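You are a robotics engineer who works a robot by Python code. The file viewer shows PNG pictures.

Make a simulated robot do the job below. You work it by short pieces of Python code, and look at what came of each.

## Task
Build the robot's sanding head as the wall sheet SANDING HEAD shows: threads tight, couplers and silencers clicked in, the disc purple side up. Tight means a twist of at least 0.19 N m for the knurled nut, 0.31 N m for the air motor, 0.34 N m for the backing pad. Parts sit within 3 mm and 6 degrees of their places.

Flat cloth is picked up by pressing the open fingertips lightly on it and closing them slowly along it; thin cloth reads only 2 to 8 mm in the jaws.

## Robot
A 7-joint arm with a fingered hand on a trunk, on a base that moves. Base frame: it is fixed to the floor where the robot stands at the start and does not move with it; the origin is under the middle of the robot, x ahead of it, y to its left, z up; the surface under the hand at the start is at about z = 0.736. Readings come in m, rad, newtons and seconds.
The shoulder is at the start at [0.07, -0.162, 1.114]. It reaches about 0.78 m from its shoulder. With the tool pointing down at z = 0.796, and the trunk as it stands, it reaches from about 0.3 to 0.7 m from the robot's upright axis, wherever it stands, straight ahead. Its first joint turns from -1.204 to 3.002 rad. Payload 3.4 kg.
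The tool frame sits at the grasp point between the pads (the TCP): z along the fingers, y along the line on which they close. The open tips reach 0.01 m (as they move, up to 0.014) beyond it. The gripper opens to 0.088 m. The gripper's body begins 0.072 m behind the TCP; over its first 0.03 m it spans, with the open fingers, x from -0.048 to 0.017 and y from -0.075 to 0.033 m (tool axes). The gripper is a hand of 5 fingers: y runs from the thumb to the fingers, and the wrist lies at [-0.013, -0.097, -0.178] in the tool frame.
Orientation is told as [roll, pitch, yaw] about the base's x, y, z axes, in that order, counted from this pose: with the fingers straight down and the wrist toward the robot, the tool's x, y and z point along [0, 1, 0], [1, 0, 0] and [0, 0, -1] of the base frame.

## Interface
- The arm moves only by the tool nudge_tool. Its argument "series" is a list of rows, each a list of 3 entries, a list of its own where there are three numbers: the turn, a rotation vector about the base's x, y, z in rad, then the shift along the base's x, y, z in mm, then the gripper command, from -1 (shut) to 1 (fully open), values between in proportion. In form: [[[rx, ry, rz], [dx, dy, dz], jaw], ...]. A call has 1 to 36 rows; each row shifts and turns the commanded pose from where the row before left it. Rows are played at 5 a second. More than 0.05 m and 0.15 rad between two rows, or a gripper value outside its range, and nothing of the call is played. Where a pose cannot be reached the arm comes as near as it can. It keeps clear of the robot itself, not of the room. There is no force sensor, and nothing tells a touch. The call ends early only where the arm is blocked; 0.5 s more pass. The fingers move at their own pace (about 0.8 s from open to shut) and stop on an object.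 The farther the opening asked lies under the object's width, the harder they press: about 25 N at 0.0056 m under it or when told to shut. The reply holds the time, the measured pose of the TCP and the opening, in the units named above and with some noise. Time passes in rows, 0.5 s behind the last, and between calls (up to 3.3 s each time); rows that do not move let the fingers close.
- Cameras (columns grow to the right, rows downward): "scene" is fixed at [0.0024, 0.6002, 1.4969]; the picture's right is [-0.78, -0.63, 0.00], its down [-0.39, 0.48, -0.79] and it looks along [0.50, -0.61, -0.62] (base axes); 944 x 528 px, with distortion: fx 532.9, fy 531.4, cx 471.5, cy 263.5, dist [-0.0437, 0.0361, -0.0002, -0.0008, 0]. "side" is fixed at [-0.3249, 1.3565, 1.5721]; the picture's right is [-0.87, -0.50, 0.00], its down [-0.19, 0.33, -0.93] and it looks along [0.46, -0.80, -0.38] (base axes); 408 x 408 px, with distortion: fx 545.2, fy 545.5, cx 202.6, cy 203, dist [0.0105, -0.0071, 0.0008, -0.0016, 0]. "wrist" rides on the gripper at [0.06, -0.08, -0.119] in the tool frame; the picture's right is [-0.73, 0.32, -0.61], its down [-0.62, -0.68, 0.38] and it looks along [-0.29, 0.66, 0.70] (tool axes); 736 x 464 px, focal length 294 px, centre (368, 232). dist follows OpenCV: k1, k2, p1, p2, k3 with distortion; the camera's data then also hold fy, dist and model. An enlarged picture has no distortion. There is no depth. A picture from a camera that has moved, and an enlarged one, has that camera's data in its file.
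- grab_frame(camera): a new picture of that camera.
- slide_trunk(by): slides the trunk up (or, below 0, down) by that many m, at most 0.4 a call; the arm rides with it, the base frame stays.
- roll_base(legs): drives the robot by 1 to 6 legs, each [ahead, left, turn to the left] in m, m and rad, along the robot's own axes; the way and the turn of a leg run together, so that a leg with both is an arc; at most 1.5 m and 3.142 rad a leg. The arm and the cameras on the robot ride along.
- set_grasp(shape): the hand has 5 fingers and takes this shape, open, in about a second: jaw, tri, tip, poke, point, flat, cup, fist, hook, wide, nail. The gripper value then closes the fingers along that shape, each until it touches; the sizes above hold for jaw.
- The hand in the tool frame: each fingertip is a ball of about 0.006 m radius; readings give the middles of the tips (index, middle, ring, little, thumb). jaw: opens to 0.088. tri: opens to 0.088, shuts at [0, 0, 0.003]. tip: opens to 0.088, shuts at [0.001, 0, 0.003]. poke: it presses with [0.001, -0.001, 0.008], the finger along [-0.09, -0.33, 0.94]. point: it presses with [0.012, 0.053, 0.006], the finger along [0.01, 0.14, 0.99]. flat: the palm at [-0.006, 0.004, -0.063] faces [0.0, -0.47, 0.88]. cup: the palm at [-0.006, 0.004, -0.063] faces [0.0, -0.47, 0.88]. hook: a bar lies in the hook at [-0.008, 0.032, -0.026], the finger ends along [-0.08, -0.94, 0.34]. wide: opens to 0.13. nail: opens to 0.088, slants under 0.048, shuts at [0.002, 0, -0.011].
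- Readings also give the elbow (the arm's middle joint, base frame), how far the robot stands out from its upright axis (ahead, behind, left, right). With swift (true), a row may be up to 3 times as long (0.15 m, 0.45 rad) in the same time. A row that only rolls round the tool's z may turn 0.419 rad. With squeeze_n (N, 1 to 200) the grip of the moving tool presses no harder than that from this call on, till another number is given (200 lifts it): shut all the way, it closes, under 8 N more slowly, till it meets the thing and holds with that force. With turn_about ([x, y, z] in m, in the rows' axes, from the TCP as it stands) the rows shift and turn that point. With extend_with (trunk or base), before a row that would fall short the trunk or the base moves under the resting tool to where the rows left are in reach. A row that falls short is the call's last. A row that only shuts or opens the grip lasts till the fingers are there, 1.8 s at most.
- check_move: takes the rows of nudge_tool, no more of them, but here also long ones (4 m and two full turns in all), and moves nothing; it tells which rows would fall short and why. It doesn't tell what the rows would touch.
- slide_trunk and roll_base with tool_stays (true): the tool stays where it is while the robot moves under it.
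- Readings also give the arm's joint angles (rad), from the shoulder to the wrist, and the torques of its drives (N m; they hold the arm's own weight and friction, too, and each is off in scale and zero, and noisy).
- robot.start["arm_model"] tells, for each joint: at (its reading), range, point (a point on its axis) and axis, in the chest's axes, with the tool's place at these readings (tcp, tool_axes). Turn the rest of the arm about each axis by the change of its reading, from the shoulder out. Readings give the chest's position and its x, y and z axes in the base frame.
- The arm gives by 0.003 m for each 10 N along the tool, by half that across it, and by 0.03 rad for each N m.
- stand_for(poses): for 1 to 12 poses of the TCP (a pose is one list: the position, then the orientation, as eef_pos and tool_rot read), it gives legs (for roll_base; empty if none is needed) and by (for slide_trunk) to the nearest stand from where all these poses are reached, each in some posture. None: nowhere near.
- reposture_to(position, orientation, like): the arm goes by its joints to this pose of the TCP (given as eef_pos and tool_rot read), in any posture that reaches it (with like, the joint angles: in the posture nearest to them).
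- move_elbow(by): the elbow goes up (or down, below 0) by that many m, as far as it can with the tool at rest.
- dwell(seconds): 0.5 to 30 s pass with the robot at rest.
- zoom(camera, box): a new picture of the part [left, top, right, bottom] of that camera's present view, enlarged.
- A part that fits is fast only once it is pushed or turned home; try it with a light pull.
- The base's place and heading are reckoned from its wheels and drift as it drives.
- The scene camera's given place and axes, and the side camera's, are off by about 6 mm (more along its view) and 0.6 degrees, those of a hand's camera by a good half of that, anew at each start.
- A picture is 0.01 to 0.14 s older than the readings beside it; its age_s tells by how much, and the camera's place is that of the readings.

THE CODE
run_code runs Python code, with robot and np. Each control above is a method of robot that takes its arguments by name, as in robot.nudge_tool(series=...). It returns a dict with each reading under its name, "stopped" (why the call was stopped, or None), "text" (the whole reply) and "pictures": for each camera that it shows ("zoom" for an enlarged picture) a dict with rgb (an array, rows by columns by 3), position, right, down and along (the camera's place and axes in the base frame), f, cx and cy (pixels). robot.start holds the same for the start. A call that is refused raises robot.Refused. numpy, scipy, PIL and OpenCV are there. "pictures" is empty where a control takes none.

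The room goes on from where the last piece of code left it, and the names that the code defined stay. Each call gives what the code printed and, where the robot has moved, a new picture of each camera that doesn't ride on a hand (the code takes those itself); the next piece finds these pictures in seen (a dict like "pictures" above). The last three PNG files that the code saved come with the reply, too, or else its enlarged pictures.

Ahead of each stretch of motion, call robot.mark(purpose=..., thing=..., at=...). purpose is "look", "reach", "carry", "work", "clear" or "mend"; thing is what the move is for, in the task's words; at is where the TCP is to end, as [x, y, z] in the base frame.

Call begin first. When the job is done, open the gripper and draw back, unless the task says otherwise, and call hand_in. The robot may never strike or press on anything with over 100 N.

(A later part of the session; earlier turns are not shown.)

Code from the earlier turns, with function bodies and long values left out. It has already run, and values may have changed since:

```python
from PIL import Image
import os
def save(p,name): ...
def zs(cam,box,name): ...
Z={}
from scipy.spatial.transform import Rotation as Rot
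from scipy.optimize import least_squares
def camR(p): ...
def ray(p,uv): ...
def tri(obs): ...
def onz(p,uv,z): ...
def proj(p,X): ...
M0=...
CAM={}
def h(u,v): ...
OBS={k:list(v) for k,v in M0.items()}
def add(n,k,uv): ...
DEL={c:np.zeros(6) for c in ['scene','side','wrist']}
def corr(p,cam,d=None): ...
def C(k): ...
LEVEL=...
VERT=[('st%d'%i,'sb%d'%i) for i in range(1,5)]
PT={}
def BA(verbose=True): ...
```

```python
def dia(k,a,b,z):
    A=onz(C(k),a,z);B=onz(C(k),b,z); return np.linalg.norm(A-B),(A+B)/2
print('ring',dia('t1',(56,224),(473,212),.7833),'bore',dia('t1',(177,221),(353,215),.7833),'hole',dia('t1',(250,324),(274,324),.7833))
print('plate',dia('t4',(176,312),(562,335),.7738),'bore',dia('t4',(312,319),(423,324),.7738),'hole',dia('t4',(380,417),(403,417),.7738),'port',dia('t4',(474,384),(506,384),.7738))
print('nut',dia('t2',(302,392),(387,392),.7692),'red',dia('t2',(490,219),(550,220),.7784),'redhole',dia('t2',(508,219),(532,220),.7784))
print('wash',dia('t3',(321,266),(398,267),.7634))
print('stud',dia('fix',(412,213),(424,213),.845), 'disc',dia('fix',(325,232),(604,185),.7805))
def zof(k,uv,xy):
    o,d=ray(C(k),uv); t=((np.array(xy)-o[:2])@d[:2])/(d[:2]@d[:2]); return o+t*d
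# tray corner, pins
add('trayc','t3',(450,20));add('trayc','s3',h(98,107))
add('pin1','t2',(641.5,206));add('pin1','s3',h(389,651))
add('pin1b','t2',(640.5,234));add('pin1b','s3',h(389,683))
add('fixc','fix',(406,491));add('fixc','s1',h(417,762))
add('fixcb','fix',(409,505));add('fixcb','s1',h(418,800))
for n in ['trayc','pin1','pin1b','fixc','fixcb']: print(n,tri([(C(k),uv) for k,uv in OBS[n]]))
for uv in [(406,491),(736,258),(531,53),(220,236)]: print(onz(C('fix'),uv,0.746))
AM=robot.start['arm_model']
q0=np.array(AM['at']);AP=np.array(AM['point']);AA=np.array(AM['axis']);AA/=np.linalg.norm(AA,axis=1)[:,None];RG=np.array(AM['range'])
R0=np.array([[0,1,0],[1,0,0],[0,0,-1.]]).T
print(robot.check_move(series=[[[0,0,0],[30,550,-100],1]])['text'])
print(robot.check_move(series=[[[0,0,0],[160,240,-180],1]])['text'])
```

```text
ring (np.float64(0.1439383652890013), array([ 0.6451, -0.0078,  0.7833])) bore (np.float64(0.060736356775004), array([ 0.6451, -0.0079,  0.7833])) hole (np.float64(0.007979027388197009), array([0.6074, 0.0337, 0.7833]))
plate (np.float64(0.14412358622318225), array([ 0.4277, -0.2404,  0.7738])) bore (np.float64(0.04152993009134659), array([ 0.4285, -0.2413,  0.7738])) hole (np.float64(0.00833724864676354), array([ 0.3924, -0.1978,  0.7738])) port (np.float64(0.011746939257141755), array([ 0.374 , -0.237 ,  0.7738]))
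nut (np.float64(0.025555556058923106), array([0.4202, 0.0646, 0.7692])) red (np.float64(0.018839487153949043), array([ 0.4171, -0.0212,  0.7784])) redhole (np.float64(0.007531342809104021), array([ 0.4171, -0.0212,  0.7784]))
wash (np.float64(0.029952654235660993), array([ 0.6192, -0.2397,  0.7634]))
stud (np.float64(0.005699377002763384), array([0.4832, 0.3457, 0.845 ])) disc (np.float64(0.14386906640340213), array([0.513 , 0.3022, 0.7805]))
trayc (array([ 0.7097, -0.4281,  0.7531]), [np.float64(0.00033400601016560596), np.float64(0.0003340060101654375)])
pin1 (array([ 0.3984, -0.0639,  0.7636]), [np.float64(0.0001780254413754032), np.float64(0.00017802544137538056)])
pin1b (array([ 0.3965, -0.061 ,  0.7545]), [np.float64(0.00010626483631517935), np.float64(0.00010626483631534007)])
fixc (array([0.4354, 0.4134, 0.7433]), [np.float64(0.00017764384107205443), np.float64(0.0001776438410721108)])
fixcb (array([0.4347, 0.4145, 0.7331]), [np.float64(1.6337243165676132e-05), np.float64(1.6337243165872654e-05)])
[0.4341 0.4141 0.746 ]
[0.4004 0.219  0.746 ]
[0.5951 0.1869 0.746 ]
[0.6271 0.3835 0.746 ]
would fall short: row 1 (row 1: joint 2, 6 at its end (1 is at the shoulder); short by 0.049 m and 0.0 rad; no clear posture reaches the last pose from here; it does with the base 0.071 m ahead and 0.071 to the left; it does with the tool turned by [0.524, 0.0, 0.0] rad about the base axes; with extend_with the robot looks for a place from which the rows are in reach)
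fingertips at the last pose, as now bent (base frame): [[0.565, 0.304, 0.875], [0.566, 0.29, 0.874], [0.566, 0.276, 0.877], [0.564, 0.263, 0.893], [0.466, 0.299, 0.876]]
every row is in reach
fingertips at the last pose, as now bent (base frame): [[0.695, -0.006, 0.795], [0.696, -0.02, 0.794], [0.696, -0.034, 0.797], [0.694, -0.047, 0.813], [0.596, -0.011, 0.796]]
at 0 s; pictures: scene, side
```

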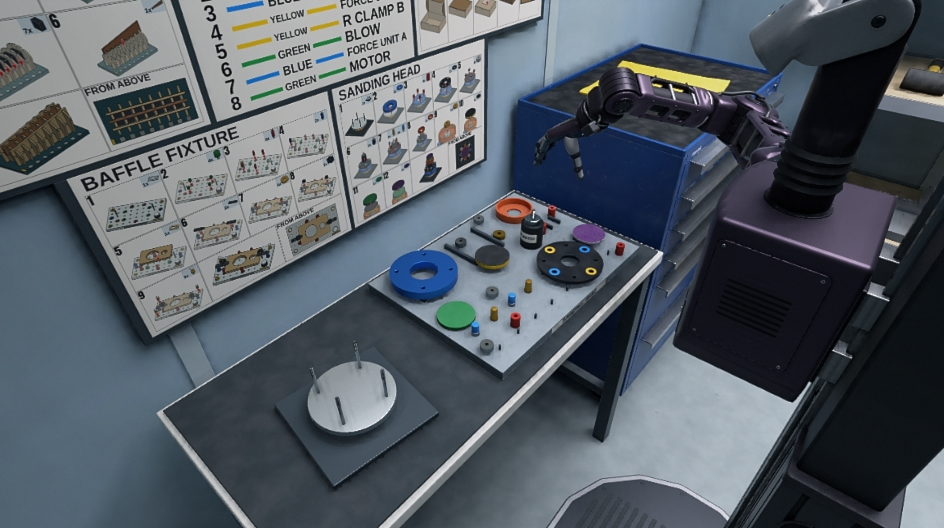

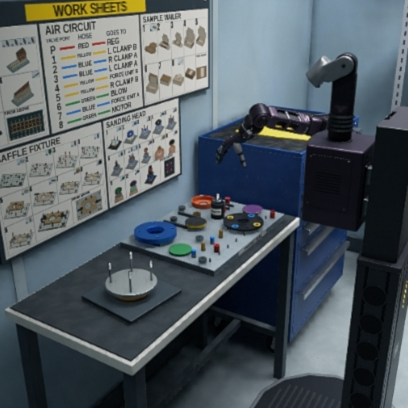

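```python
TCP0=np.array(AM['tcp']);TA0=np.array(AM['tool_axes']).T
def rodr(a,t):
    K=np.array([[0,-a[2],a[1]],[a[2],0,-a[0]],[-a[1],a[0],0]]);return np.eye(3)+np.sin(t)*K+(1-np.cos(t))*K@K
def fk(q):
    R=np.eye(3);t=np.zeros(3);ps=[];ax=[]
    for i in range(7):
        ps.append(R@AP[i]+t);ax.append(R@AA[i])
        Ri=rodr(AA[i],q[i]-q0[i]); t=R@(AP[i]-Ri@AP[i])+t; R=R@Ri
    return R@TCP0+t,R@TA0,np.array(ps),np.array(ax)
def Rtool(yaw,roll=0,pitch=0): return Rot.from_euler('xyz',[roll,pitch,yaw]).as_matrix()@R0
def ik(p,R,qs,it=60,m=0.03):
    q=np.array(qs,float);lo=RG[:,0]+m;hi=RG[:,1]-m;q=np.clip(q,lo,hi)
    for _ in range(it):
        P,Rq,ps,ax=fk(q); e=np.r_[p-P,0.3*Rot.from_matrix(R@Rq.T).as_rotvec()]
        if np.linalg.norm(e)<2e-4: return q,True
        J=np.r_[np.cross(ax,P-ps).T,0.3*ax.T]; free=np.ones(7,bool)
        for _2 in range(3):
            Jf=J*free; dq=Jf.T@np.linalg.solve(Jf@Jf.T+2e-4*np.eye(6),e)
            bad=((q<=lo+1e-9)&(dq<0))|((q>=hi-1e-9)&(dq>0))
            if not (bad&free).any(): break
            free&=~bad
        n=np.abs(dq).max(); q=np.clip(q+dq*min(1,0.3/max(n,1e-9)),lo,hi)
    return q,False
def yawrange(pc):
    # pc in chest frame; continuation from start posture
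    best=None
    for y0 in [0.6,0,1.2]:
        q,ok=ik(pc,Rtool(y0),q0,150)
        if ok: break
    if not ok: return None
    out=[]
    for s in (-1,1):
        qq=q.copy();y=y0
        while abs(y)<4:
            q2,ok=ik(pc,Rtool(y+s*0.15),qq,40)
            if not ok or np.abs(q2-qq).max()>0.9: break
            qq=q2;y+=s*0.15
        out.append(round(np.degrees(y)))
    return out
import time;t=time.time()
for dz in [-0.45,-0.35,-0.25,-0.15]:
    print('z rel chest',dz)
    for x in [0.35,0.45,0.55,0.68]:
        print('  x',x,[ (y,yawrange(np.array([x,y,dz]))) for y in [-0.65,-0.45,-0.25,-0.05,0.1,0.3]])
print(time.time()-t)
```

```text
z rel chest -0.45
  x 0.35 [(-0.65, None), (-0.45, [-17, 103]), (-0.25, [-26, 232]), (-0.05, [-43, 86]), (0.1, [-17, 95]), (0.3, [43, 95])]
  x 0.45 [(-0.65, None), (-0.45, [-9, 52]), (-0.25, [-112, 155]), (-0.05, [-43, 172]), (0.1, [-52, 138]), (0.3, None)]
  x 0.55 [(-0.65, None), (-0.45, [-86, 9]), (-0.25, [-103, 69]), (-0.05, [-77, 95]), (0.1, [-34, 77]), (0.3, None)]
  x 0.68 [(-0.65, None), (-0.45, None), (-0.25, None), (-0.05, None), (0.1, None), (0.3, None)]
z rel chest -0.35
  x 0.35 [(-0.65, [-138, 0]), (-0.45, [9, 112]), (-0.25, [-26, 232]), (-0.05, [9, 232]), (0.1, [-17, 206]), (0.3, [34, 112])]
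  x 0.45 [(-0.65, None), (-0.45, [-138, 77]), (-0.25, [-103, 155]), (-0.05, [-77, 180]), (0.1, [-52, 155]), (0.3, [43, 77])]
  x 0.55 [(-0.65, None), (-0.45, [-112, 34]), (-0.25, [-112, 95]), (-0.05, [-86, 120]), (0.1, [-43, 103]), (0.3, None)]
  x 0.68 [(-0.65, None), (-0.45, None), (-0.25, [-52, 17]), (-0.05, [-34, 34]), (0.1, None), (0.3, None)]
z rel chest -0.25
  x 0.35 [(-0.65, [-120, 17]), (-0.45, [-198, 77]), (-0.25, [17, 163]), (-0.05, [52, 232]), (0.1, [-34, 206]), (0.3, [43, 120])]
  x 0.45 [(-0.65, None), (-0.45, [-86, 77]), (-0.25, [-77, 138]), (-0.05, [-103, 172]), (0.1, [-52, 155]), (0.3, [34, 95])]
  x 0.55 [(-0.65, None), (-0.45, [-103, 43]), (-0.25, [-95, 95]), (-0.05, [-77, 120]), (0.1, [-52, 112]), (0.3, None)]
  x 0.68 [(-0.65, None), (-0.45, None), (-0.25, [-69, 34]), (-0.05, [-43, 52]), (0.1, None), (0.3, None)]
z rel chest -0.15
  x 0.35 [(-0.65, [-146, 9]), (-0.45, [-155, 77]), (-0.25, [26, 120]), (-0.05, [60, 223]), (0.1, [-60, 172]), (0.3, [43, 120])]
  x 0.45 [(-0.65, None), (-0.45, [-52, 60]), (-0.25, [-60, 112]), (-0.05, [-95, 146]), (0.1, [-52, 146]), (0.3, [34, 95])]
  x 0.55 [(-0.65, None), (-0.45, [-86, 43]), (-0.25, [-77, 86]), (-0.05, [-69, 112]), (0.1, [-43, 112]), (0.3, None)]
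  x 0.68 [(-0.65, None), (-0.45, None), (-0.25, [-69, 34]), (-0.05, [-52, 52]), (0.1, [0, 34]), (0.3, None)]
26.589184522628784
at 0 s; pictures: none, as the robot has not moved
```

```python
add('cpl1','t2',(275,270));add('cpl1','s2',h(715,487))
add('cpl2','t2',(497.5,93));add('cpl2','s3',h(218,562))
add('sil1','t2',(390,174));add('sil1','s3',h(122,626))
add('sil2','t1',(905,281));add('sil2','s3',h(312,491))
add('green','t2',(159,211));add('green','s2',h(569,478))
add('pad','t3',(318,401));add('pad','t1',(683.5,125.5));add('pad','w2',(211,168.5))
add('disc','t4',(479,164));add('disc','s3',h(659,258))
for n in ['cpl1','cpl2','sil1','sil2','green','pad','disc']: print(n,tri([(C(k),uv) for k,uv in OBS[n]]))
print('redC',onz(C('t4'),(662.5,230.5),.7784)); print('redA',onz(C('w2'),(473.5,394.5),.7784),onz(C('w3'),(645,108.5),.7784))
print('guard',dia('t3',(338,110),(565,112),.773),dia('t3',(404,142),(493,142),.756))
print('green',dia('t2',(41,211),(276,211),.763)); print('pad',dia('t3',(212,401),(423,401),.778)); print('disc',dia('t4',(384,160),(574,169),.768))
print('motor',dia('t3',(492,205),(632,210),.815),dia('t3',(485,318),(622,325),.753),dia('t3',(515,172),(613,175),.827))
print('cpl',dia('t2',(251,275),(299,275),.778),dia('t2',(250,330),(301,330),.753),'sil',dia('t2',(369,178),(411,178),.78),dia('t2',(364,238),(413,238),.753))
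Z['all']=zs('scene',[140,170,700,528],'z1.png');CAM['all']='scene'
Z['sideall']=zs('side',[0,0,408,408],'z2.png');CAM['sideall']='side'
Z['hand0']=zs('scene',[510,55,700,200],'z3.png');CAM['hand0']='scene'
```

```text
cpl1 (array([0.4634, 0.044 , 0.7777]), [np.float64(5.140296822110232e-05), np.float64(5.140296822117596e-05)])
cpl2 (array([ 0.4576, -0.0653,  0.7784]), [np.float64(8.479209517122534e-05), np.float64(8.479209517113956e-05)])
sil1 (array([ 0.4605, -0.0111,  0.7798]), [np.float64(0.00018675299317890797), np.float64(0.00018675299317868303)])
sil2 (array([ 0.4559, -0.1224,  0.7792]), [np.float64(0.0001307762442848162), np.float64(0.00013077624428463487)])
green (array([0.5197, 0.0342, 0.7619]), [np.float64(8.151071058272163e-05), np.float64(8.151071058259022e-05)])
pad (array([ 0.567 , -0.1451,  0.7783]), [np.float64(0.000604983775358123), np.float64(0.0008562387244142367), np.float64(0.0014611775936291041)])
disc (array([ 0.4501, -0.3659,  0.7688]), [np.float64(7.804371166321651e-06), np.float64(7.80437116619163e-06)])
redC [ 0.3662 -0.3575  0.7784]
redA [ 0.5498 -0.3174  0.7784] [ 0.5498 -0.3175  0.7784]
guard (np.float64(0.09316616368478799), array([ 0.6484, -0.3413,  0.773 ])) (np.float64(0.0369086009636133), array([ 0.6505, -0.3434,  0.756 ]))
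green (np.float64(0.07585121974891704), array([0.519 , 0.0351, 0.763 ]))
pad (np.float64(0.07615739296284932), array([ 0.5681, -0.1455,  0.778 ]))
disc (np.float64(0.0763816041994477), array([ 0.4505, -0.3665,  0.768 ]))
motor (np.float64(0.05166170578642871), array([ 0.5403, -0.2571,  0.815 ])) (np.float64(0.052625645229458326), array([ 0.5474, -0.2688,  0.753 ])) (np.float64(0.03605287112687039), array([ 0.5429, -0.2609,  0.827 ]))
cpl (np.float64(0.014830449428563696), array([0.462 , 0.0459, 0.778 ])) (np.float64(0.016011334411349998), array([0.4624, 0.0452, 0.753 ])) sil (np.float64(0.013375481151725349), array([ 0.4594, -0.0094,  0.78  ])) (np.float64(0.015863863596601285), array([ 0.4597, -0.0098,  0.753 ]))
at 0 s; pictures: z1.png, z2.png, z3.png
```

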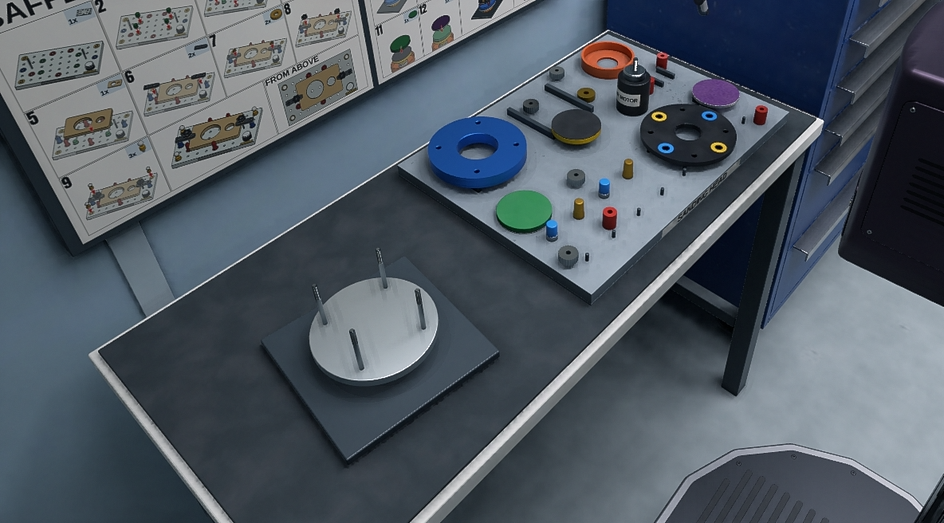

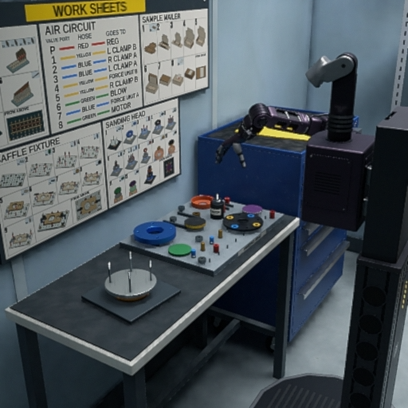

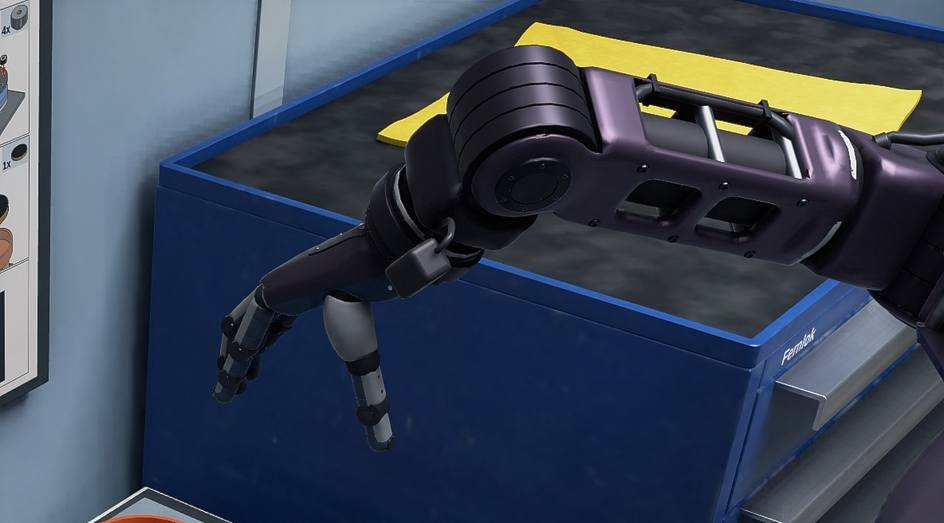

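```python
for n,uv in dict(fr=(822,121),fmid=(430,523),bl=(90,354),br=(609,30)).items(): print('table',n,onz(C('all'),uv,.733))
print('cab front',tri([(C('hand0'),(750,345)),(C('sideall'),(296,147))]))
print('cab back',tri([(C('hand0'),(160,163)),(C('sideall'),(198,136))]))
print('sheet corner',tri([(C('all'),(80,254)),(C('sideall'),(4,262))]))
print('sheet corner2',tri([(C('hand0'),(49,380)),(C('sideall'),(182,176))]))
print('chest',tri([(C('all'),(839,257)),(C('sideall'),(303,221))]))
print('leg',onz(C('all'),(735,395),0))
print('thumb',tri([(C('hand0'),(381,443)),(C('sideall'),(243.5,165))]),'index',tri([(C('hand0'),(223,395)),(C('sideall'),(218,160))]))
picks=dict(ring=(.60,-.008,.775),redA=(.55,-.317,.77),redB=(.571,-.393,.77),redC=(.366,-.3575,.77),redD=(.417,-.021,.77),plate=(.43,-.241,.77),
 nutA=(.666,-.154,.763),nutB=(.693,-.254,.763),nutC=(.504,-.061,.763),nutD=(.42,.065,.763),motor=(.5455,-.265,.80),guard=(.649,-.342,.765),wash=(.619,-.239,.76),pad=(.567,-.145,.773),disc=(.45,-.366,.767))
work=dict(n1=(.563,.333,.845),n2=(.55,.253,.845),n3=(.471,.267,.845),n4=(.484,.346,.845),mot=(.517,.3,.88),pad=(.517,.3,.935))
def tochest(P,st):
    bx,by,hd,cz=st; d=np.array(P)-[bx,by,cz]; return rodr(np.array([0,0,1.]),-hd)@d
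def yr2(pc,hd,step=0.2):
    y0=np.arctan2(pc[1]+.16,pc[0]-.07)
    q,ok=ik(pc,Rtool(y0),q0,150)
    if not ok: return None
    out=[]
    for s in (-1,1):
        qq=q.copy();y=y0
        while abs(y)<4:
            q2,ok=ik(pc,Rtool(y+s*step),qq,25)
            if not ok or np.abs(q2-qq).max()>0.9: break
            qq=q2;y+=s*step
        out.append(round(np.degrees(y+hd)))
    return out
for st in [(.1,.2,0,1.06),(.1,.15,0,1.06),(.1,.12,.3,1.06),(.12,.2,0,1.11),(.1,.25,-.2,1.06)]:
    print(st); print({k:yr2(tochest(v,st),st[2]) for k,v in {**picks,**work}.items()})
```

```text
table fr [ 0.2971 -0.4496  0.733 ]
table fmid [0.3269 0.4024 0.733 ]
table bl [0.7791 0.5169 0.733 ]
table br [ 0.7362 -0.4706  0.733 ]
cab front (array([ 0.2827, -0.3444,  1.0403]), [np.float64(0.0032746092552707654), np.float64(0.003274609255270906)])
cab back (array([ 0.7716, -0.5171,  0.97  ]), [np.float64(0.0002786363251764722), np.float64(0.0002786363251760581)])
sheet corner (array([0.8192, 0.4707, 0.84  ]), [np.float64(0.0024663619944813547), np.float64(0.002466361994481458)])
sheet corner2 (array([ 0.7991, -0.4274,  0.8209]), [np.float64(0.003133429350842336), np.float64(0.0031334293508424546)])
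chest (array([0.1126, 0.0507, 0.9574]), [np.float64(0.002150206282786399), np.float64(0.0021502062827864)])
leg [ 0.3113 -0.4048  0.    ]
thumb (array([ 0.4236, -0.2267,  0.9863]), [np.float64(0.0008228820845030587), np.float64(0.0008228820845029208)]) index (array([ 0.5079, -0.2003,  0.9982]), [np.float64(3.931427732253056e-05), np.float64(3.931427732246408e-05)])
(0.1, 0.2, 0, 1.06)
{'ring': [-98, 131], 'redA': [-123, 48], 'redB': [-116, 10], 'redC': [-201, 62], 'redD': None, 'plate': [-70, 239], 'nutA': [-102, 70], 'nutB': [-87, 16], 'nutC': [-40, 167], 'nutD': None, 'motor': [-62, 64], 'guard': [-96, 7], 'wash': [-112, 60], 'pad': [-55, 151], 'disc': [-90, 48], 'n1': [-44, 140], 'n2': [-74, 155], 'n3': [-78, 197], 'n4': [-24, 170], 'mot': [-55, 151]}
(0.1, 0.15, 0, 1.06)
{'ring': [-103, 138], 'redA': [-108, 64], 'redB': [-124, 37], 'redC': [-210, 237], 'redD': None, 'plate': [-53, 233], 'nutA': [-96, 75], 'nutB': [-105, 32], 'nutC': [-43, 221], 'nutD': None, 'motor': [-80, 92], 'guard': [-103, 23], 'wash': [-107, 76], 'pad': [-38, 145], 'disc': [-75, 74], 'n1': [-16, 133], 'n2': [-57, 149], 'n3': [-38, 180], 'n4': [-9, 163], 'mot': [-27, 156]}
(0.1, 0.12, 0.3, 1.06)
{'ring': [-57, 161], 'redA': [-157, 84], 'redB': [-93, 45], 'redC': [-215, 255], 'redD': None, 'plate': [-93, 251], 'nutA': [-86, 97], 'nutB': [-107, 53], 'nutC': None, 'nutD': None, 'motor': [-186, 112], 'guard': [-117, 43], 'wash': [-75, 85], 'pad': [-57, 160], 'disc': [-205, 81], 'n1': [-47, 148], 'n2': [-76, 164], 'n3': [-79, 196], 'n4': [-39, 168], 'mot': [-57, 160]}
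(0.12, 0.2, 0, 1.11)
{'ring': [-110, 142], 'redA': [-136, 47], 'redB': [-117, 9], 'redC': [-123, 71], 'redD': None, 'plate': [-72, 99], 'nutA': [-114, 69], 'nutB': [-99, 16], 'nutC': [-41, 223], 'nutD': None, 'motor': [-109, 74], 'guard': [-97, 6], 'wash': [-125, 59], 'pad': [-53, 165], 'disc': [-149, -23], 'n1': [-31, 153], 'n2': [-84, 168], 'n3': [-41, 234], 'n4': [-11, 184], 'mot': [-53, 176]}
(0.1, 0.25, -0.2, 1.06)
{'ring': [-102, 104], 'redA': [-124, 25], 'redB': [-82, -24], 'redC': [-97, 41], 'redD': None, 'plate': [-93, 79], 'nutA': [-104, 34], 'nutB': [-54, -19], 'nutC': [-113, 140], 'nutD': None, 'motor': [-120, 52], 'guard': None, 'wash': [-114, 24], 'pad': [-50, 145], 'disc': [-135, 25], 'n1': [-27, 134], 'n2': [-69, 137], 'n3': [-62, 178], 'n4': [-20, 164], 'mot': [-50, 145]}
at 0 s; pictures: none, as the robot has not moved
```

```python
print(os.cpu_count())
def skew(a): return np.array([[0,-a[2],a[1]],[a[2],0,-a[0]],[-a[1],a[0],0]])
KK=[skew(a) for a in AA];K2=[k@k for k in KK]
def fkb(Q):
    n=len(Q);R=np.tile(np.eye(3),(n,1,1));t=np.zeros((n,3));ps=np.zeros((n,7,3));ax=np.zeros((n,7,3))
    for i in range(7):
        ps[:,i]=R@AP[i]+t;ax[:,i]=R@AA[i];d=Q[:,i]-q0[i]
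        Ri=np.eye(3)+np.sin(d)[:,None,None]*KK[i]+(1-np.cos(d))[:,None,None]*K2[i]
        t=np.einsum('nij,nj->ni',R,AP[i]-Ri@AP[i])+t;R=R@Ri
    return R@TCP0+t,R@TA0,ps,ax
def ikb(P,R,Q,it=40,m=0.04):
    lo=RG[:,0]+m;hi=RG[:,1]-m;Q=np.clip(Q.copy(),lo,hi)
    for _ in range(it):
        p,Rq,ps,ax=fkb(Q);e=np.c_[P-p,0.3*Rot.from_matrix(R@Rq.transpose(0,2,1)).as_rotvec()]
        J=np.concatenate([np.cross(ax,p[:,None]-ps),0.3*ax],2).transpose(0,2,1);free=np.ones(Q.shape,bool)
        for _2 in range(2):
            Jf=J*free[:,None,:];dq=np.einsum('nji,nj->ni',Jf,np.linalg.solve(Jf@Jf.transpose(0,2,1)+2e-4*np.eye(6),e[...,None])[...,0])
            free&=~(((Q<=lo+1e-9)&(dq<0))|((Q>=hi-1e-9)&(dq>0)))
        Q=np.clip(Q+dq*np.minimum(1,0.3/np.maximum(np.abs(dq).max(1),1e-9))[:,None],lo,hi)
    p,Rq,ps,ax=fkb(Q);e=np.c_[P-p,0.3*Rot.from_matrix(R@Rq.transpose(0,2,1)).as_rotvec()]
    return Q,np.linalg.norm(e,axis=1)<1e-3,ps
YAWS=np.arange(-120,241,15)
def yawmap(pts,st):
    names=list(pts);P=np.array([tochest(pts[k],st) for k in names for y in YAWS]);R=np.array([Rtool(np.radians(y)-st[2]) for k in names for y in YAWS])
    Q,ok,ps=ikb(P,R,np.tile(q0,(len(P),1)),70)
    ok=ok.reshape(len(names),-1);Q=Q.reshape(len(names),-1,7)
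    for i,k in enumerate(names):
        print('%6s '%k+''.join((('o' if Q[i,j,4]>0 else 'x') if ok[i,j] else '.')+('|' if (YAWS[j]+15)%90==0 else '') for j in range(len(YAWS))))
work=dict(n1=(.563,.333,.845),n2=(.55,.253,.845),n3=(.471,.267,.845),n4=(.484,.346,.845),mot=(.517,.3,.88),padW=(.517,.3,.935))
t=time.time()
for st in [(.05,.18,0,1.06),(.05,.18,0,1.11),(.08,.2,0,1.11),(.02,.12,.3,1.06),(.02,.12,.3,1.11),(.08,.2,0,1.16)]:
    print(st,'  | before -90,0,90,180'); yawmap({**picks,**work},st)
print(time.time()-t)
```

```text
2
(0.05, 0.18, 0, 1.06)   | before -90,0,90,180
  ring ..|oooooo|oooooo|oo....|.....
  redA oo|oooooo|oooo..|......|....o
  redB .o|oooooo|o.....|......|.....
  redC .o|oooooo|ooooo.|......|.....
  redD ..|......|.ooooo|oooooo|o....
 plate ..|..oooo|oooooo|oo....|.....
  nutA ..|oooooo|oooo..|......|.....
  nutB ..|..oooo|o.....|......|.....
  nutC ..|oooooo|oooooo|oooo..|.....
  nutD ..|......|..oooo|oooooo|o....
 motor .o|oooooo|ooooo.|......|.....
 guard ..|..oooo|......|......|.....
  wash .o|oooooo|oooo..|......|.....
   pad .o|oooooo|oooooo|o.....|.....
  disc oo|oooooo|oooo..|......|....o
    n1 ..|....oo|oooooo|ooo...|.....
    n2 ..|..oooo|oooooo|oooo..|.....
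    n3 ..|..oooo|oooooo|oooooo|.....
    n4 ..|.....o|oooooo|ooooo.|.....
   mot ..|...ooo|oooooo|oooo..|.....
  padW ..|...ooo|oooooo|oooo..|.....
(0.05, 0.18, 0, 1.11)   | before -90,0,90,180
  ring ..|oooooo|oooooo|oo....|.....
  redA oo|oooooo|ooo...|......|....o
  redB ..|oooooo|......|......|.....
  redC .o|oooooo|ooooo.|......|.....
  redD ..|.....o|oooooo|oooooo|o....
 plate ..|oooooo|oooooo|oo....|.....
  nutA ..|oooooo|oooo..|......|.....
  nutB ..|...ooo|......|......|.....
  nutC .o|oooooo|oooooo|ooooo.|.....
  nutD ..|......|oooooo|oooooo|o....
 motor oo|oooooo|ooooo.|......|....o
 guard ..|...oo.|......|......|.....
  wash .o|oooooo|ooo...|......|.....
   pad .o|oooooo|oooooo|o.....|.....
  disc oo|oooooo|oooo..|......|...oo
    n1 ..|....oo|oooooo|ooo...|.....
    n2 ..|..oooo|oooooo|oooo..|.....
    n3 ..|..oooo|oooooo|oooooo|.....
    n4 ..|.....o|oooooo|ooooo.|.....
   mot ..|...ooo|oooooo|oooo..|.....
  padW ..|...ooo|oooooo|oooo..|.....
(0.08, 0.2, 0, 1.11)   | before -90,0,90,180
  ring .o|oooooo|oooooo|ooo...|.....
  redA oo|oooooo|ooo...|......|...oo
  redB .o|oooooo|......|......|.....
  redC oo|oooooo|ooooo.|......|....o
  redD ..|......|oooooo|oooooo|o....
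 plate ..|.ooooo|oooooo|oo....|.....
  nutA .o|oooooo|oooo..|......|.....
  nutB ..|.ooooo|o.....|......|.....
  nutC ..|oooooo|oooooo|oooooo|o....
  nutD ..|......|.ooooo|oooooo|o....
 motor oo|oooooo|ooooo.|......|....o
 guard ..|.ooooo|......|......|.....
  wash oo|oooooo|oooo..|......|....o
   pad oo|oooooo|oooooo|o.....|....o
  disc oo|oooooo|oooo..|......|..ooo
    n1 ..|....oo|oooooo|oooo..|.....
    n2 ..|.ooooo|oooooo|ooooo.|.....
    n3 ..|..oooo|oooooo|oooooo|o....
    n4 ..|.....o|oooooo|oooooo|.....
   mot ..|...ooo|oooooo|ooooo.|.....
  padW ..|...ooo|oooooo|ooooo.|.....
(0.02, 0.12, 0.3, 1.06)   | before -90,0,90,180
  ring ..|.ooooo|oooooo|ooo...|.....
  redA ..|oooooo|ooooo.|......|.....
  redB oo|oooooo|oo....|......|....o
  redC oo|oooooo|oooooo|o.....|...oo
  redD ..|......|..oooo|oooooo|oo...
 plate ..|.ooooo|oooooo|ooooo.|.....
  nutA ..|oooooo|ooooo.|......|.....
  nutB ..|.ooooo|oo....|......|.....
  nutC ..|....oo|oooooo|ooooo.|.....
  nutD ..|......|...ooo|oooooo|oo...
 motor ..|..oooo|oooooo|......|.....
 guard ..|oooooo|o.....|......|.....
  wash .o|oooooo|ooooo.|......|.....
   pad ..|.ooooo|oooooo|oo....|.....
  disc oo|oooooo|ooooo.|......|....o
    n1 ..|...ooo|oooooo|ooo...|.....
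    n2 ..|..oooo|oooooo|oooo..|.....
    n3 ..|..oooo|oooooo|oooooo|.....
    n4 ..|...ooo|oooooo|ooooo.|.....
   mot ..|...ooo|oooooo|oooo..|.....
  padW ..|...ooo|oooooo|oooo..|.....
(0.02, 0.12, 0.3, 1.11)   | before -90,0,90,180
  ring ..|oooooo|oooooo|ooo...|.....
  redA oo|oooooo|ooooo.|......|....o
  redB .o|oooooo|oo....|......|.....
  redC oo|oooooo|oooooo|o.....|...oo
  redD ..|......|oooooo|oooooo|oo...
 plate ..|.ooooo|oooooo|ooo...|.....
  nutA .o|oooooo|ooooo.|......|.....
  nutB ..|.ooooo|oo....|......|.....
  nutC ..|.ooooo|oooooo|oooooo|o....
  nutD ..|......|.ooooo|oooooo|oo...
 motor ..|oooooo|oooooo|......|.....
 guard ..|.ooooo|o.....|......|.....
  wash .o|oooooo|oooo..|......|.....
   pad .o|oooooo|oooooo|oo....|.....
  disc oo|oooooo|oooo..|......|....o
    n1 ..|...ooo|oooooo|ooo...|.....
    n2 ..|..oooo|oooooo|oooo..|.....
    n3 ..|.ooooo|oooooo|oooooo|.....
    n4 ..|...ooo|oooooo|ooooo.|.....
   mot ..|...ooo|oooooo|oooo..|.....
  padW ..|...ooo|oooooo|oooo..|.....
(0.08, 0.2, 0, 1.16)   | before -90,0,90,180
  ring .o|oooooo|oooooo|ooo...|.....
  redA oo|oooooo|ooo...|......|....o
  redB ..|oooooo|......|......|.....
  redC oo|oooooo|o...o.|......|.oooo
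  redD ..|.....o|oooooo|oooooo|o....
 plate oo|oooooo|oooooo|ooo...|...oo
  nutA ..|oooooo|ooo...|......|.....
  nutB ..|...ooo|......|......|.....
  nutC ..|oooooo|oooooo|oooooo|o....
  nutD ..|......|oooooo|oooooo|o....
 motor oo|oooooo|ooooo.|......|...oo
 guard ..|......|......|......|.....
  wash .o|oooooo|ooo...|......|.....
   pad oo|oooooo|oooooo|o.....|...oo
  disc oo|oooooo|ooo...|......|..ooo
    n1 ..|....oo|oooooo|oooo..|.....
    n2 ..|.ooooo|oooooo|ooooo.|.....
    n3 ..|..oooo|oooooo|oooooo|o....
    n4 ..|.....o|oooooo|oooooo|.....
   mot ..|...ooo|oooooo|oooooo|.....
  padW ..|...ooo|oooooo|ooooo.|.....
6.793667316436768
at 0 s; pictures: none, as the robot has not moved
```

```python
LOG=[]
ST=robot.start
def upd(r,show=True):
    global ST
    ST=r; LOG.append({k:v for k,v in r.items() if k not in('pictures','text')})
    if show: print('t %.1f'%r['clock'],'pos',r['eef_pos'],'rot',r['tool_rot'],'w',r['width'],'q',r['joint angles'],'stop',r['stopped'])
    return r
robot.mark(purpose='reach',thing='blue ring',at=[0.594,-0.005,0.775])
r=upd(robot.roll_base(legs=[[0.0592,0.123,0.3]])); print(r['text'])
r=upd(robot.set_grasp(shape='tri')); print(r['text'])
def W(name,box=None,fn=None):
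    if box is None: p=robot.grab_frame(camera='wrist')['pictures']['wrist']
    else: p=robot.zoom(camera='wrist',box=[int(round(b)) for b in box])['pictures']['zoom']
    p=dict(p); p['st']=len(LOG)-1; Z[name]=p; CAM[name]='wrist'
    if fn: save(p,fn)
    return p
W('a0',fn='z1.png')
```

```text
t 1.8 pos [0.5775, 0.0307, 0.9766] rot [0.001, 0.003, 0.3] w 0.0878 q [1.264, 1.183, -1.042, 2.094, 1.103, -1.414, 0.853] stop None
clock: 1.8
eef_pos: [0.5775, 0.0307, 0.9766]
tool_rot: [0.001, 0.003, 0.3]
width: 0.0878
shape: jaw
fingertips: [[0.0053, 0.0489, 0.0021], [-0.01, 0.0504, 0.0031], [-0.0237, 0.05, 0.0], [-0.0362, 0.0477, -0.0169], [0.0002, -0.0505, 0.0005]]
joint angles: [1.264, 1.183, -1.042, 2.094, 1.103, -1.414, 0.853]
joint torques: [6.62, 4.54, 5.24, -0.38, -0.24, 0.44, -0.11]
elbow: [0.3651, -0.2309, 1.0851]
trunk travel left (down, up): [-0.6, 0.34]
robot x, y, heading: [0.0359, 0.1275, 0.299]
stands out: [0.551, 0.261, 0.261, 0.512]
chest position: [0.0402, 0.1251, 1.1138]
chest axes: [[0.9558, 0.2941, -0.0008], [-0.2941, 0.9558, 0.0016], [0.0012, -0.0013, 1.0]]
t 2.7 pos [0.5773, 0.0304, 0.976] rot [0.003, 0.003, 0.298] w 0.0865 q [1.264, 1.183, -1.042, 2.094, 1.103, -1.414, 0.853] stop None
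clock: 2.7
eef_pos: [0.5773, 0.0304, 0.976]
tool_rot: [0.003, 0.003, 0.298]
width: 0.0865
shape: tri
fingertips: [[0.007, 0.0492, 0.0025], [-0.0072, 0.05, 0.0031], [-0.0203, -0.0052, -0.0425], [-0.03, -0.0082, -0.0478], [0.0002, -0.0505, 0.0005]]
joint angles: [1.264, 1.183, -1.042, 2.094, 1.103, -1.414, 0.853]
joint torques: [6.67, 3.44, 5.29, -0.2, -0.27, 0.36, -0.08]
elbow: [0.3651, -0.2309, 1.0851]
trunk travel left (down, up): [-0.6, 0.34]
robot x, y, heading: [0.036, 0.1276, 0.299]
stands out: [0.55, 0.261, 0.261, 0.512]
chest position: [0.0401, 0.1246, 1.1138]
chest axes: [[0.9558, 0.294, -0.0005], [-0.294, 0.9558, 0.0021], [0.0011, -0.0018, 1.0]]
at 3 s; pictures: scene, side, z1.png
```

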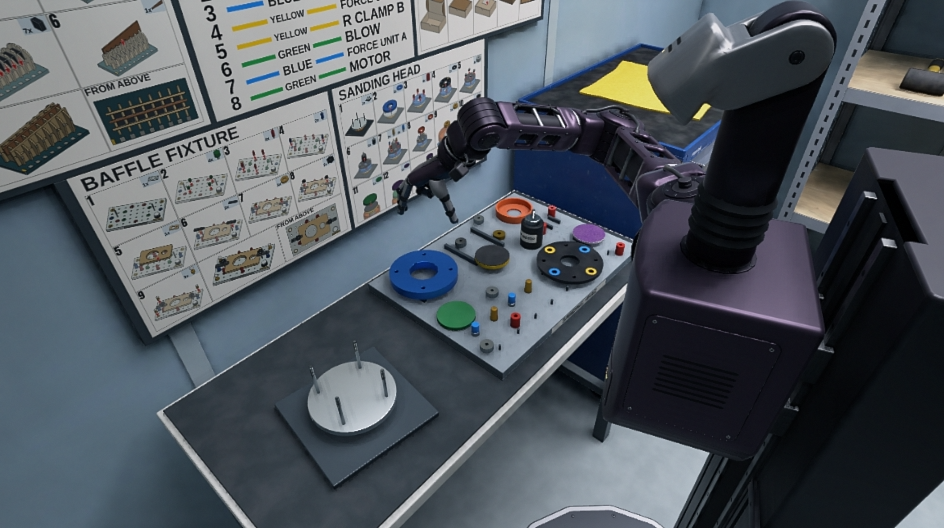

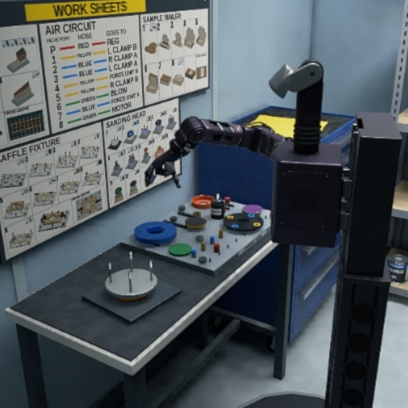

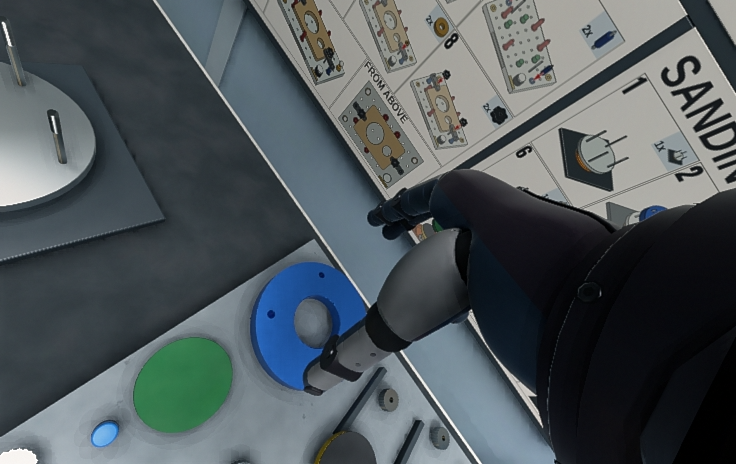

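```python
W('a1',[0,10,250,230],'z1.png');W('a2',[230,230,400,400],'z2.png');W('a3',[330,360,490,464],'z3.png')
for k in ['a0','a1','a2','a3']: print({a:b for a,b in Z[k].items() if a!='rgb'})
for k,ns in dict(a1=['st1','st2','sb1','sb2'],a2=['ring_h1','ring_h4'],a3=['nutA','nutB']).items():
    for n in ns: print(k,n,proj(C(k),PT[n]))
```

```text
{'position': array([0.4838, 0.0635, 1.0957]), 'right': array([ 0.5236, -0.5992,  0.6056]), 'down': array([-0.4676, -0.7963, -0.3836]), 'along': array([ 0.7121, -0.0823, -0.6972]), 'f': 293.9, 'cx': 368.0, 'cy': 232.0, 'age_s': 0.068, 'st': 1}
{'position': array([0.4838, 0.0635, 1.0957]), 'right': array([ 0.5236, -0.5992,  0.6056]), 'down': array([-0.4676, -0.7963, -0.3836]), 'along': array([ 0.7121, -0.0823, -0.6972]), 'f': 619.8, 'cx': 776.1, 'cy': 468.2, 'age_s': 0.068, 'st': 1}
{'position': array([0.4838, 0.0635, 1.0957]), 'right': array([ 0.5236, -0.5992,  0.6056]), 'down': array([-0.4676, -0.7963, -0.3836]), 'along': array([ 0.7121, -0.0823, -0.6972]), 'f': 802.1, 'cx': 512.7, 'cy': 5.5, 'age_s': 0.068, 'st': 1}
{'position': array([0.4838, 0.0635, 1.0957]), 'right': array([ 0.5236, -0.5992,  0.6056]), 'down': array([-0.4676, -0.7963, -0.3836]), 'along': array([ 0.7121, -0.0823, -0.6972]), 'f': 1311.1, 'cx': 180.6, 'cy': -571.1, 'age_s': 0.068, 'st': 1}
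a1 st1 [-3.9232 12.9   ]
a1 st2 [102.6994 209.1939]
a1 sb1 [ 38.3803 149.8569]
a1 sb2 [126.7678 313.3448]
a2 ring_h1 [377.1633 112.7115]
a2 ring_h4 [238.2634 219.0412]
a3 nutA [270.8045 158.8408]
a3 nutB [502.8468 328.9379]
at 3 s; pictures: z1.png, z2.png, z3.png
```

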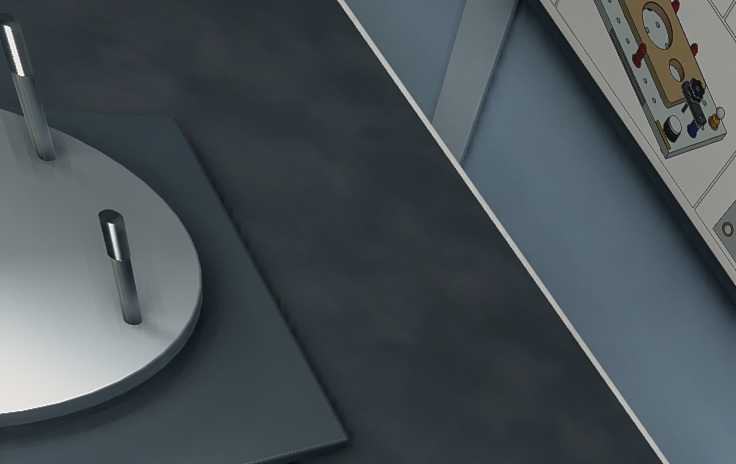

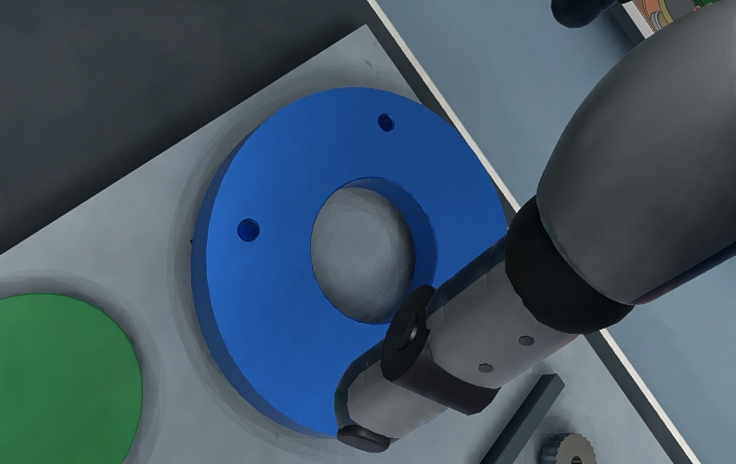

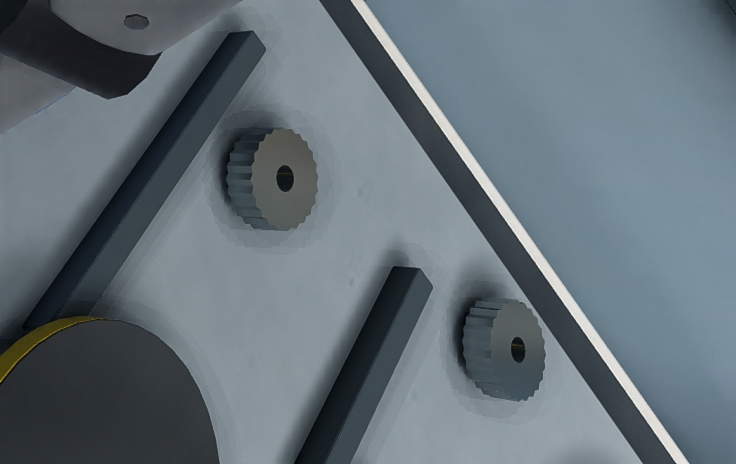

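```python
add('st1','a1',(6.5,20));add('st2','a1',(110,217));add('sb1','a1',(46.5,155));add('sb2','a1',(132.5,317))
add('ring_h1','a2',(386,122.5));add('ring_h4','a2',(248,230));add('nutA','a3',(285,178.5));add('nutB','a3',(518,349.5))
add('fixc3','a1',(347,438));add('fixc3','fix',(531,53))
add('trayc2','a2',(366,25));add('trayc2','w1',(379,55));add('trayc2','all',(398,166))
add('rail1','a3',(254,31));add('rail1','t3',(37,327));add('rail1','w2',(316,22))
OBS.pop('pad');OBS.pop('trayc');OBS.pop('pin1b');OBS.pop('fixcb')
LEVEL.append(['fixc','fixc3'])
from scipy.sparse import lil_matrix
EP0=np.zeros(3); WN={}
def toolpose(i):
    L=LOG[i]; r=L['tool_rot']; return np.array(L['eef_pos']),Rtool(r[2],r[0],r[1])
def campose(k,D=None,e0=None,w=None):
    p=Z[k];cam=CAM[k];D=DEL[cam] if D is None else D;e0=EP0 if e0 is None else e0
    if '_R' not in p: p['_R']=camR(p)
    R=p['_R'];o=np.array(p['position'])+R@D[:3];R=R@rv(D[3:])
    if cam=='wrist':
        s=p.get('st',-1); w=WN.get(s,np.zeros(6)) if w is None else w
        c=np.array(LOG[s]['eef_pos'] if s>=0 else robot.start['eef_pos']);Rw=rv(w[3:]);o=c+w[:3]+Rw@(o-c);R=Rw@R
    if cam!='wrist' or p.get('st',-1)<0:
        Rz=rodr(np.array([0,0,1.]),e0[2]);o=Rz@o+[e0[0],e0[1],0];R=Rz@R
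    return o,R
def rv(v):
    t=np.sqrt(v@v); return np.eye(3) if t<1e-12 else rodr(v/t,t)
def C(k):
    o,R=campose(k);q=dict(Z[k]);q['position']=o;q['right'],q['down'],q['along']=R.T;return q
ZKNOWN={}
def BA(verbose=True,show=None):
    global EP0
    names=[n for n in OBS if len(OBS[n])>=2]
    keys=sorted({k for n in names for k,_ in OBS[n]})
    sts=sorted({Z[k].get('st',-1) for k in keys if CAM[k]=='wrist'})
    X0=np.array([tri([(C(k),uv) for k,uv in OBS[n]])[0] for n in names])
    cams=['scene','side','wrist']
    x0=np.r_[np.concatenate([DEL[c] for c in cams]),EP0,np.concatenate([WN.get(s,np.zeros(6)) for s in sts]),X0.ravel()]
    o=21+6*len(sts)
    ob=[(i,keys.index(k),uv) for i,n in enumerate(names) for k,uv in OBS[n]]
    oi=np.array([a[0] for a in ob]);ok=np.array([a[1] for a in ob]);ouv=np.array([a[2] for a in ob],float)
    F=np.array([Z[k]['f'] for k in keys])[ok];CC=np.array([[Z[k]['cx'],Z[k]['cy']] for k in keys])[ok]
    def res(x,detail=False):
        D={c:x[6*i:6*i+6] for i,c in enumerate(cams)};e0=x[18:21];Wn=x[21:o].reshape(-1,6);PP=x[o:].reshape(-1,3);P=dict(zip(names,PP))
        cp=[campose(k,D[CAM[k]],e0,Wn[sts.index(Z[k].get('st',-1))] if CAM[k]=='wrist' else None) for k in keys]
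        O=np.array([a for a,b in cp])[ok];R=np.array([b for a,b in cp])[ok]
        c=np.einsum('ni,nij->nj',PP[oi]-O,R);e=c[:,:2]/c[:,2:]*F[:,None]+CC-ouv
        if detail: return e
        sg=np.sqrt(0.7**2+(F*0.0001/c[:,2])**2)
        r=[(e/sg[:,None]).ravel()]
        for cm in cams:
            s=(0.006,0.0105) if cm!='wrist' else (0.003,0.005)
            r+=[D[cm][:3]/np.array([s[0],s[0],s[0]*1.5]),D[cm][3:]/s[1]]
        r+=[e0/np.array([.004,.004,.006]),(Wn[:,:3]/0.0003).ravel(),(Wn[:,3:]/0.0017).ravel()]
        for L in LEVEL:
            zz=np.array([P[n][2] for n in L if n in P])
            if len(zz): r.append((zz-zz.mean())/0.0002)
        for a,b in VERT:
            if a in P and b in P: r.append((P[a]-P[b])[:2]/0.0002)
        for n,(z,s) in ZKNOWN.items():
            if n in P: r.append([(P[n][2]-z)/s])
        return np.concatenate(r)
    s=least_squares(res,x0,loss='soft_l1',f_scale=2,x_scale=1e-3,max_nfev=30)
    for i,c in enumerate(cams): DEL[c]=s.x[6*i:6*i+6].copy()
    EP0=s.x[18:21].copy(); WN.update(dict(zip(sts,s.x[21:o].reshape(-1,6))))
    PT.update(dict(zip(names,s.x[o:].reshape(-1,3))))
    sd=np.sqrt(np.diag(np.linalg.inv(s.jac.T@s.jac)))
    if verbose:
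        for i,c in enumerate(cams): print(c,DEL[c],'sd',sd[6*i:6*i+6])
        print('EP0',EP0); print('W',np.round(s.x[21:o].reshape(-1,6)*1000,2)[-6:])
        for i,n in enumerate(names):
            if show is None or n in show: print(n,PT[n],np.round(sd[o+3*i:o+3*i+3]*1000,1))
        e=res(s.x,True); print('rms',np.sqrt((e**2).sum(1).mean()))
        for (i,k,uv),ee in zip(ob,e):
            if np.linalg.norm(ee)>2.2: print('  big',names[i],keys[k],ee)
BA(show=['ring_h1','ring_h2','ring_h3','ring_h4','st1','st2','st3','st4','sb1','trayc2','fixc'])
```

```text
scene [-0.0101  0.0047  0.011  -0.0014 -0.0059  0.005 ] sd [0.0033 0.003  0.0048 0.0018 0.0028 0.0026]
side [-0.0004  0.0016  0.0006 -0.0037  0.0012  0.007 ] sd [0.0047 0.0035 0.0079 0.0013 0.0028 0.0022]
wrist [ 0.0018  0.0011 -0.0046  0.0015 -0.0048 -0.005 ] sd [0.0029 0.0029 0.0047 0.0027 0.0027 0.0027]
EP0 [-0.0006 -0.0014 -0.0057]
W [[-0.02 -0.02  0.18 -0.42 -0.48  0.45]
 [ 0.    0.01 -0.16  0.29  0.98  0.28]]
ring_h1 [0.6884 0.0248 0.7836] [4.7 3.4 4.3]
ring_h2 [ 0.6842 -0.0553  0.7835] [4.8 3.5 4.3]
ring_h3 [ 0.6042 -0.051   0.7835] [4.5 3.4 4.3]
ring_h4 [0.6083 0.0291 0.7835] [4.5 3.2 4.3]
st1 [0.5645 0.3294 0.8462] [4.2 3.  4.1]
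st2 [0.5508 0.2503 0.8462] [4.2 3.  4.1]
st3 [0.4719 0.2641 0.8463] [3.9 2.9 4.1]
st4 [0.4855 0.3432 0.8462] [4.  3.  4.1]
sb1 [0.5645 0.3295 0.7821] [4.2 3.  4.3]
fixc [0.4378 0.4106 0.7448] [3.9 3.  4.4]
trayc2 [0.7346 0.067  0.7532] [4.9 3.4 4.5]
rms 1.1240037329663999
  big rail1 a3 [1.9402 7.1653]
  big rail1 t3 [-6.5028  3.0166]
at 3 s; pictures: none, as the robot has not moved
```

```python
OBS.pop('rail1'); ZKNOWN['trayc2']=(0.756,0.002); ZKNOWN['fixc']=(0.746,0.002)
BA(show=['ring_h1','ring_h2','ring_h3','ring_h4'])
CMD=dict(p=np.array([0.5774,0.0305,0.9763]),R=Rtool(0.299,0.001,0.002),g=1.0)
def G(w): return float(np.clip(2*w/0.087-1,-1,1))
D2R=np.pi/180
def plan(wps,smooth=True):
    # wps: list of dict(p,yaw|R,g,v(m/row),w(rad/row),n)
    p,R,g=CMD['p'].copy(),CMD['R'].copy(),CMD['g'];seq=[]
    for w in wps:
        p1=np.array(w.get('p',p),float);R1=w['R'] if 'R' in w else (Rtool(w['yaw']*D2R) if 'yaw' in w else R);g1=w.get('g',g)
        r=Rot.from_matrix(R1@R.T).as_rotvec()
        n=w.get('n') or max(1,int(np.ceil(max(np.linalg.norm(p1-p)/w.get('v',0.042),np.linalg.norm(r)/w.get('w',0.135))-1e-6)))
        for i in range(n): seq.append(np.r_[r/n,(p1-p)/n,(g1-g)/n])
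        p,R,g=p1,R1,g1
    S=np.array(seq)
    if smooth and len(S)>1:
        S2=np.zeros((len(S)+1,7));S2[:-1]+=S/2;S2[1:]+=S/2;S=S2
    # exact end orientation
    Rr=CMD['R'].copy()
    for s in S: Rr=rv(s[:3])@Rr
    S[-1,:3]=Rot.from_matrix(R@Rr.T@rv(S[-1,:3])).as_rotvec()
    gg=np.clip(CMD['g']+np.cumsum(S[:,6]),-1,1)
    rows=[[[float(x) for x in s[:3]],[float(x*1000) for x in s[3:6]],float(a)] for s,a in zip(S,gg)]
    return rows,dict(p=p,R=R,g=g)
def err():
    p,R=toolpose(len(LOG)-1)
    return (p-CMD['p'])*1000,Rot.from_matrix(R@CMD['R'].T).as_rotvec()*1000
def play(rows,end,quiet=False,**kw):
    for i in range(0,len(rows),36):
        r=upd(robot.nudge_tool(series=rows[i:i+36],**kw),False)
        if r['stopped']: print('STOPPED',r['stopped']);print(r['text']);break
    CMD.update(end); LOG[-1]['cmd']=dict(CMD)
    a,b=err()
    if not quiet: print('t%.1f'%r['clock'],'pos',r['eef_pos'],'yaw %.1f'%(r['tool_rot'][2]/D2R),'dp',np.round(a,1),'dr',np.round(b,0),'w',r['width'],'q',r['joint angles'],'tq',r['joint torques'])
    if r['stopped']: raise RuntimeError('stopped')
    return r
def go(wps,smooth=True,check=True,quiet=False,**kw):
    if isinstance(wps,dict): wps=[wps]
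    rows,end=plan(wps,smooth)
    if check and len(rows)<=36:
        t=robot.check_move(series=rows)['text']
        if not t.startswith('every row'): print(t); raise RuntimeError('reach')
    return play(rows,end,quiet,**kw)
rc=np.mean([PT['ring_h%d'%i] for i in range(1,5)],0);print(rc)
def u(a): return np.array([np.cos(a*D2R),np.sin(a*D2R),0])
UP=np.array([0,0,1.])
gp=rc-0.051*u(54);gp[2]=0.778
robot.mark(purpose='reach',thing='blue ring',at=gp.tolist())
r=go([dict(p=gp+0.045*UP,yaw=54,g=G(0.062),v=0.035)]);print(r['text'])
W('b0',fn='z1.png')
```

```text
scene [-0.0099  0.0043  0.0108 -0.0011 -0.0058  0.0056] sd [0.0033 0.0026 0.0048 0.0017 0.0027 0.0026]
side [-0.0002  0.0003  0.0014 -0.0038  0.0013  0.0074] sd [0.0047 0.0026 0.0075 0.0013 0.0028 0.0022]
wrist [ 0.0019  0.0008 -0.006   0.0016 -0.0052 -0.0048] sd [0.0029 0.0027 0.0029 0.0027 0.0027 0.0027]
EP0 [-0.0008 -0.0017 -0.0056]
W [[-0.02 -0.02  0.23  0.03 -0.58  0.49]
 [ 0.    0.01 -0.21 -0.14  0.97  0.23]]
ring_h1 [0.6872 0.025  0.7853] [3.9 3.2 1.4]
ring_h2 [ 0.6829 -0.0551  0.7853] [4.  3.3 1.4]
ring_h3 [ 0.603  -0.0508  0.7852] [3.8 3.2 1.4]
ring_h4 [0.6072 0.0293 0.7853] [3.8 3.1 1.4]
rms 0.47101160219096194
[ 0.6451 -0.0129  0.7853]
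t5.3 pos [0.6153, -0.0533, 0.8228] yaw 53.9 dp [ 0.2  0.9 -0.2] dr [ 4.  2. -1.] w 0.0646 q [0.958, 1.262, -1.166, 1.545, 1.716, -0.796, -0.536] tq [6.66, 9.53, 5.41, 0.52, 0.1, 0.47, -0.03]
clock: 5.3
eef_pos: [0.6153, -0.0533, 0.8228]
tool_rot: [0.004, -0.002, 0.941]
width: 0.0646
shape: tri
fingertips: [[0.0063, 0.0369, 0.0037], [-0.0069, 0.0367, 0.0029], [-0.0216, -0.0068, -0.0462], [-0.0309, -0.0071, -0.0521], [0.0001, -0.037, 0.003]]
joint angles: [0.958, 1.262, -1.166, 1.545, 1.716, -0.796, -0.536]
joint torques: [6.66, 9.53, 5.41, 0.52, 0.1, 0.47, -0.03]
elbow: [0.3357, -0.2504, 1.0568]
joints allow a turn about the tool's z of: [1.396, -0.873]
trunk travel left (down, up): [-0.6, 0.34]
robot x, y, heading: [0.036, 0.1275, 0.299]
stands out: [0.556, 0.261, 0.261, 0.512]
chest position: [0.0392, 0.1248, 1.1166]
chest axes: [[0.9558, 0.294, -0.0005], [-0.294, 0.9558, 0.0024], [0.0011, -0.0021, 1.0]]
at 5 s; pictures: scene, side, z1.png
```

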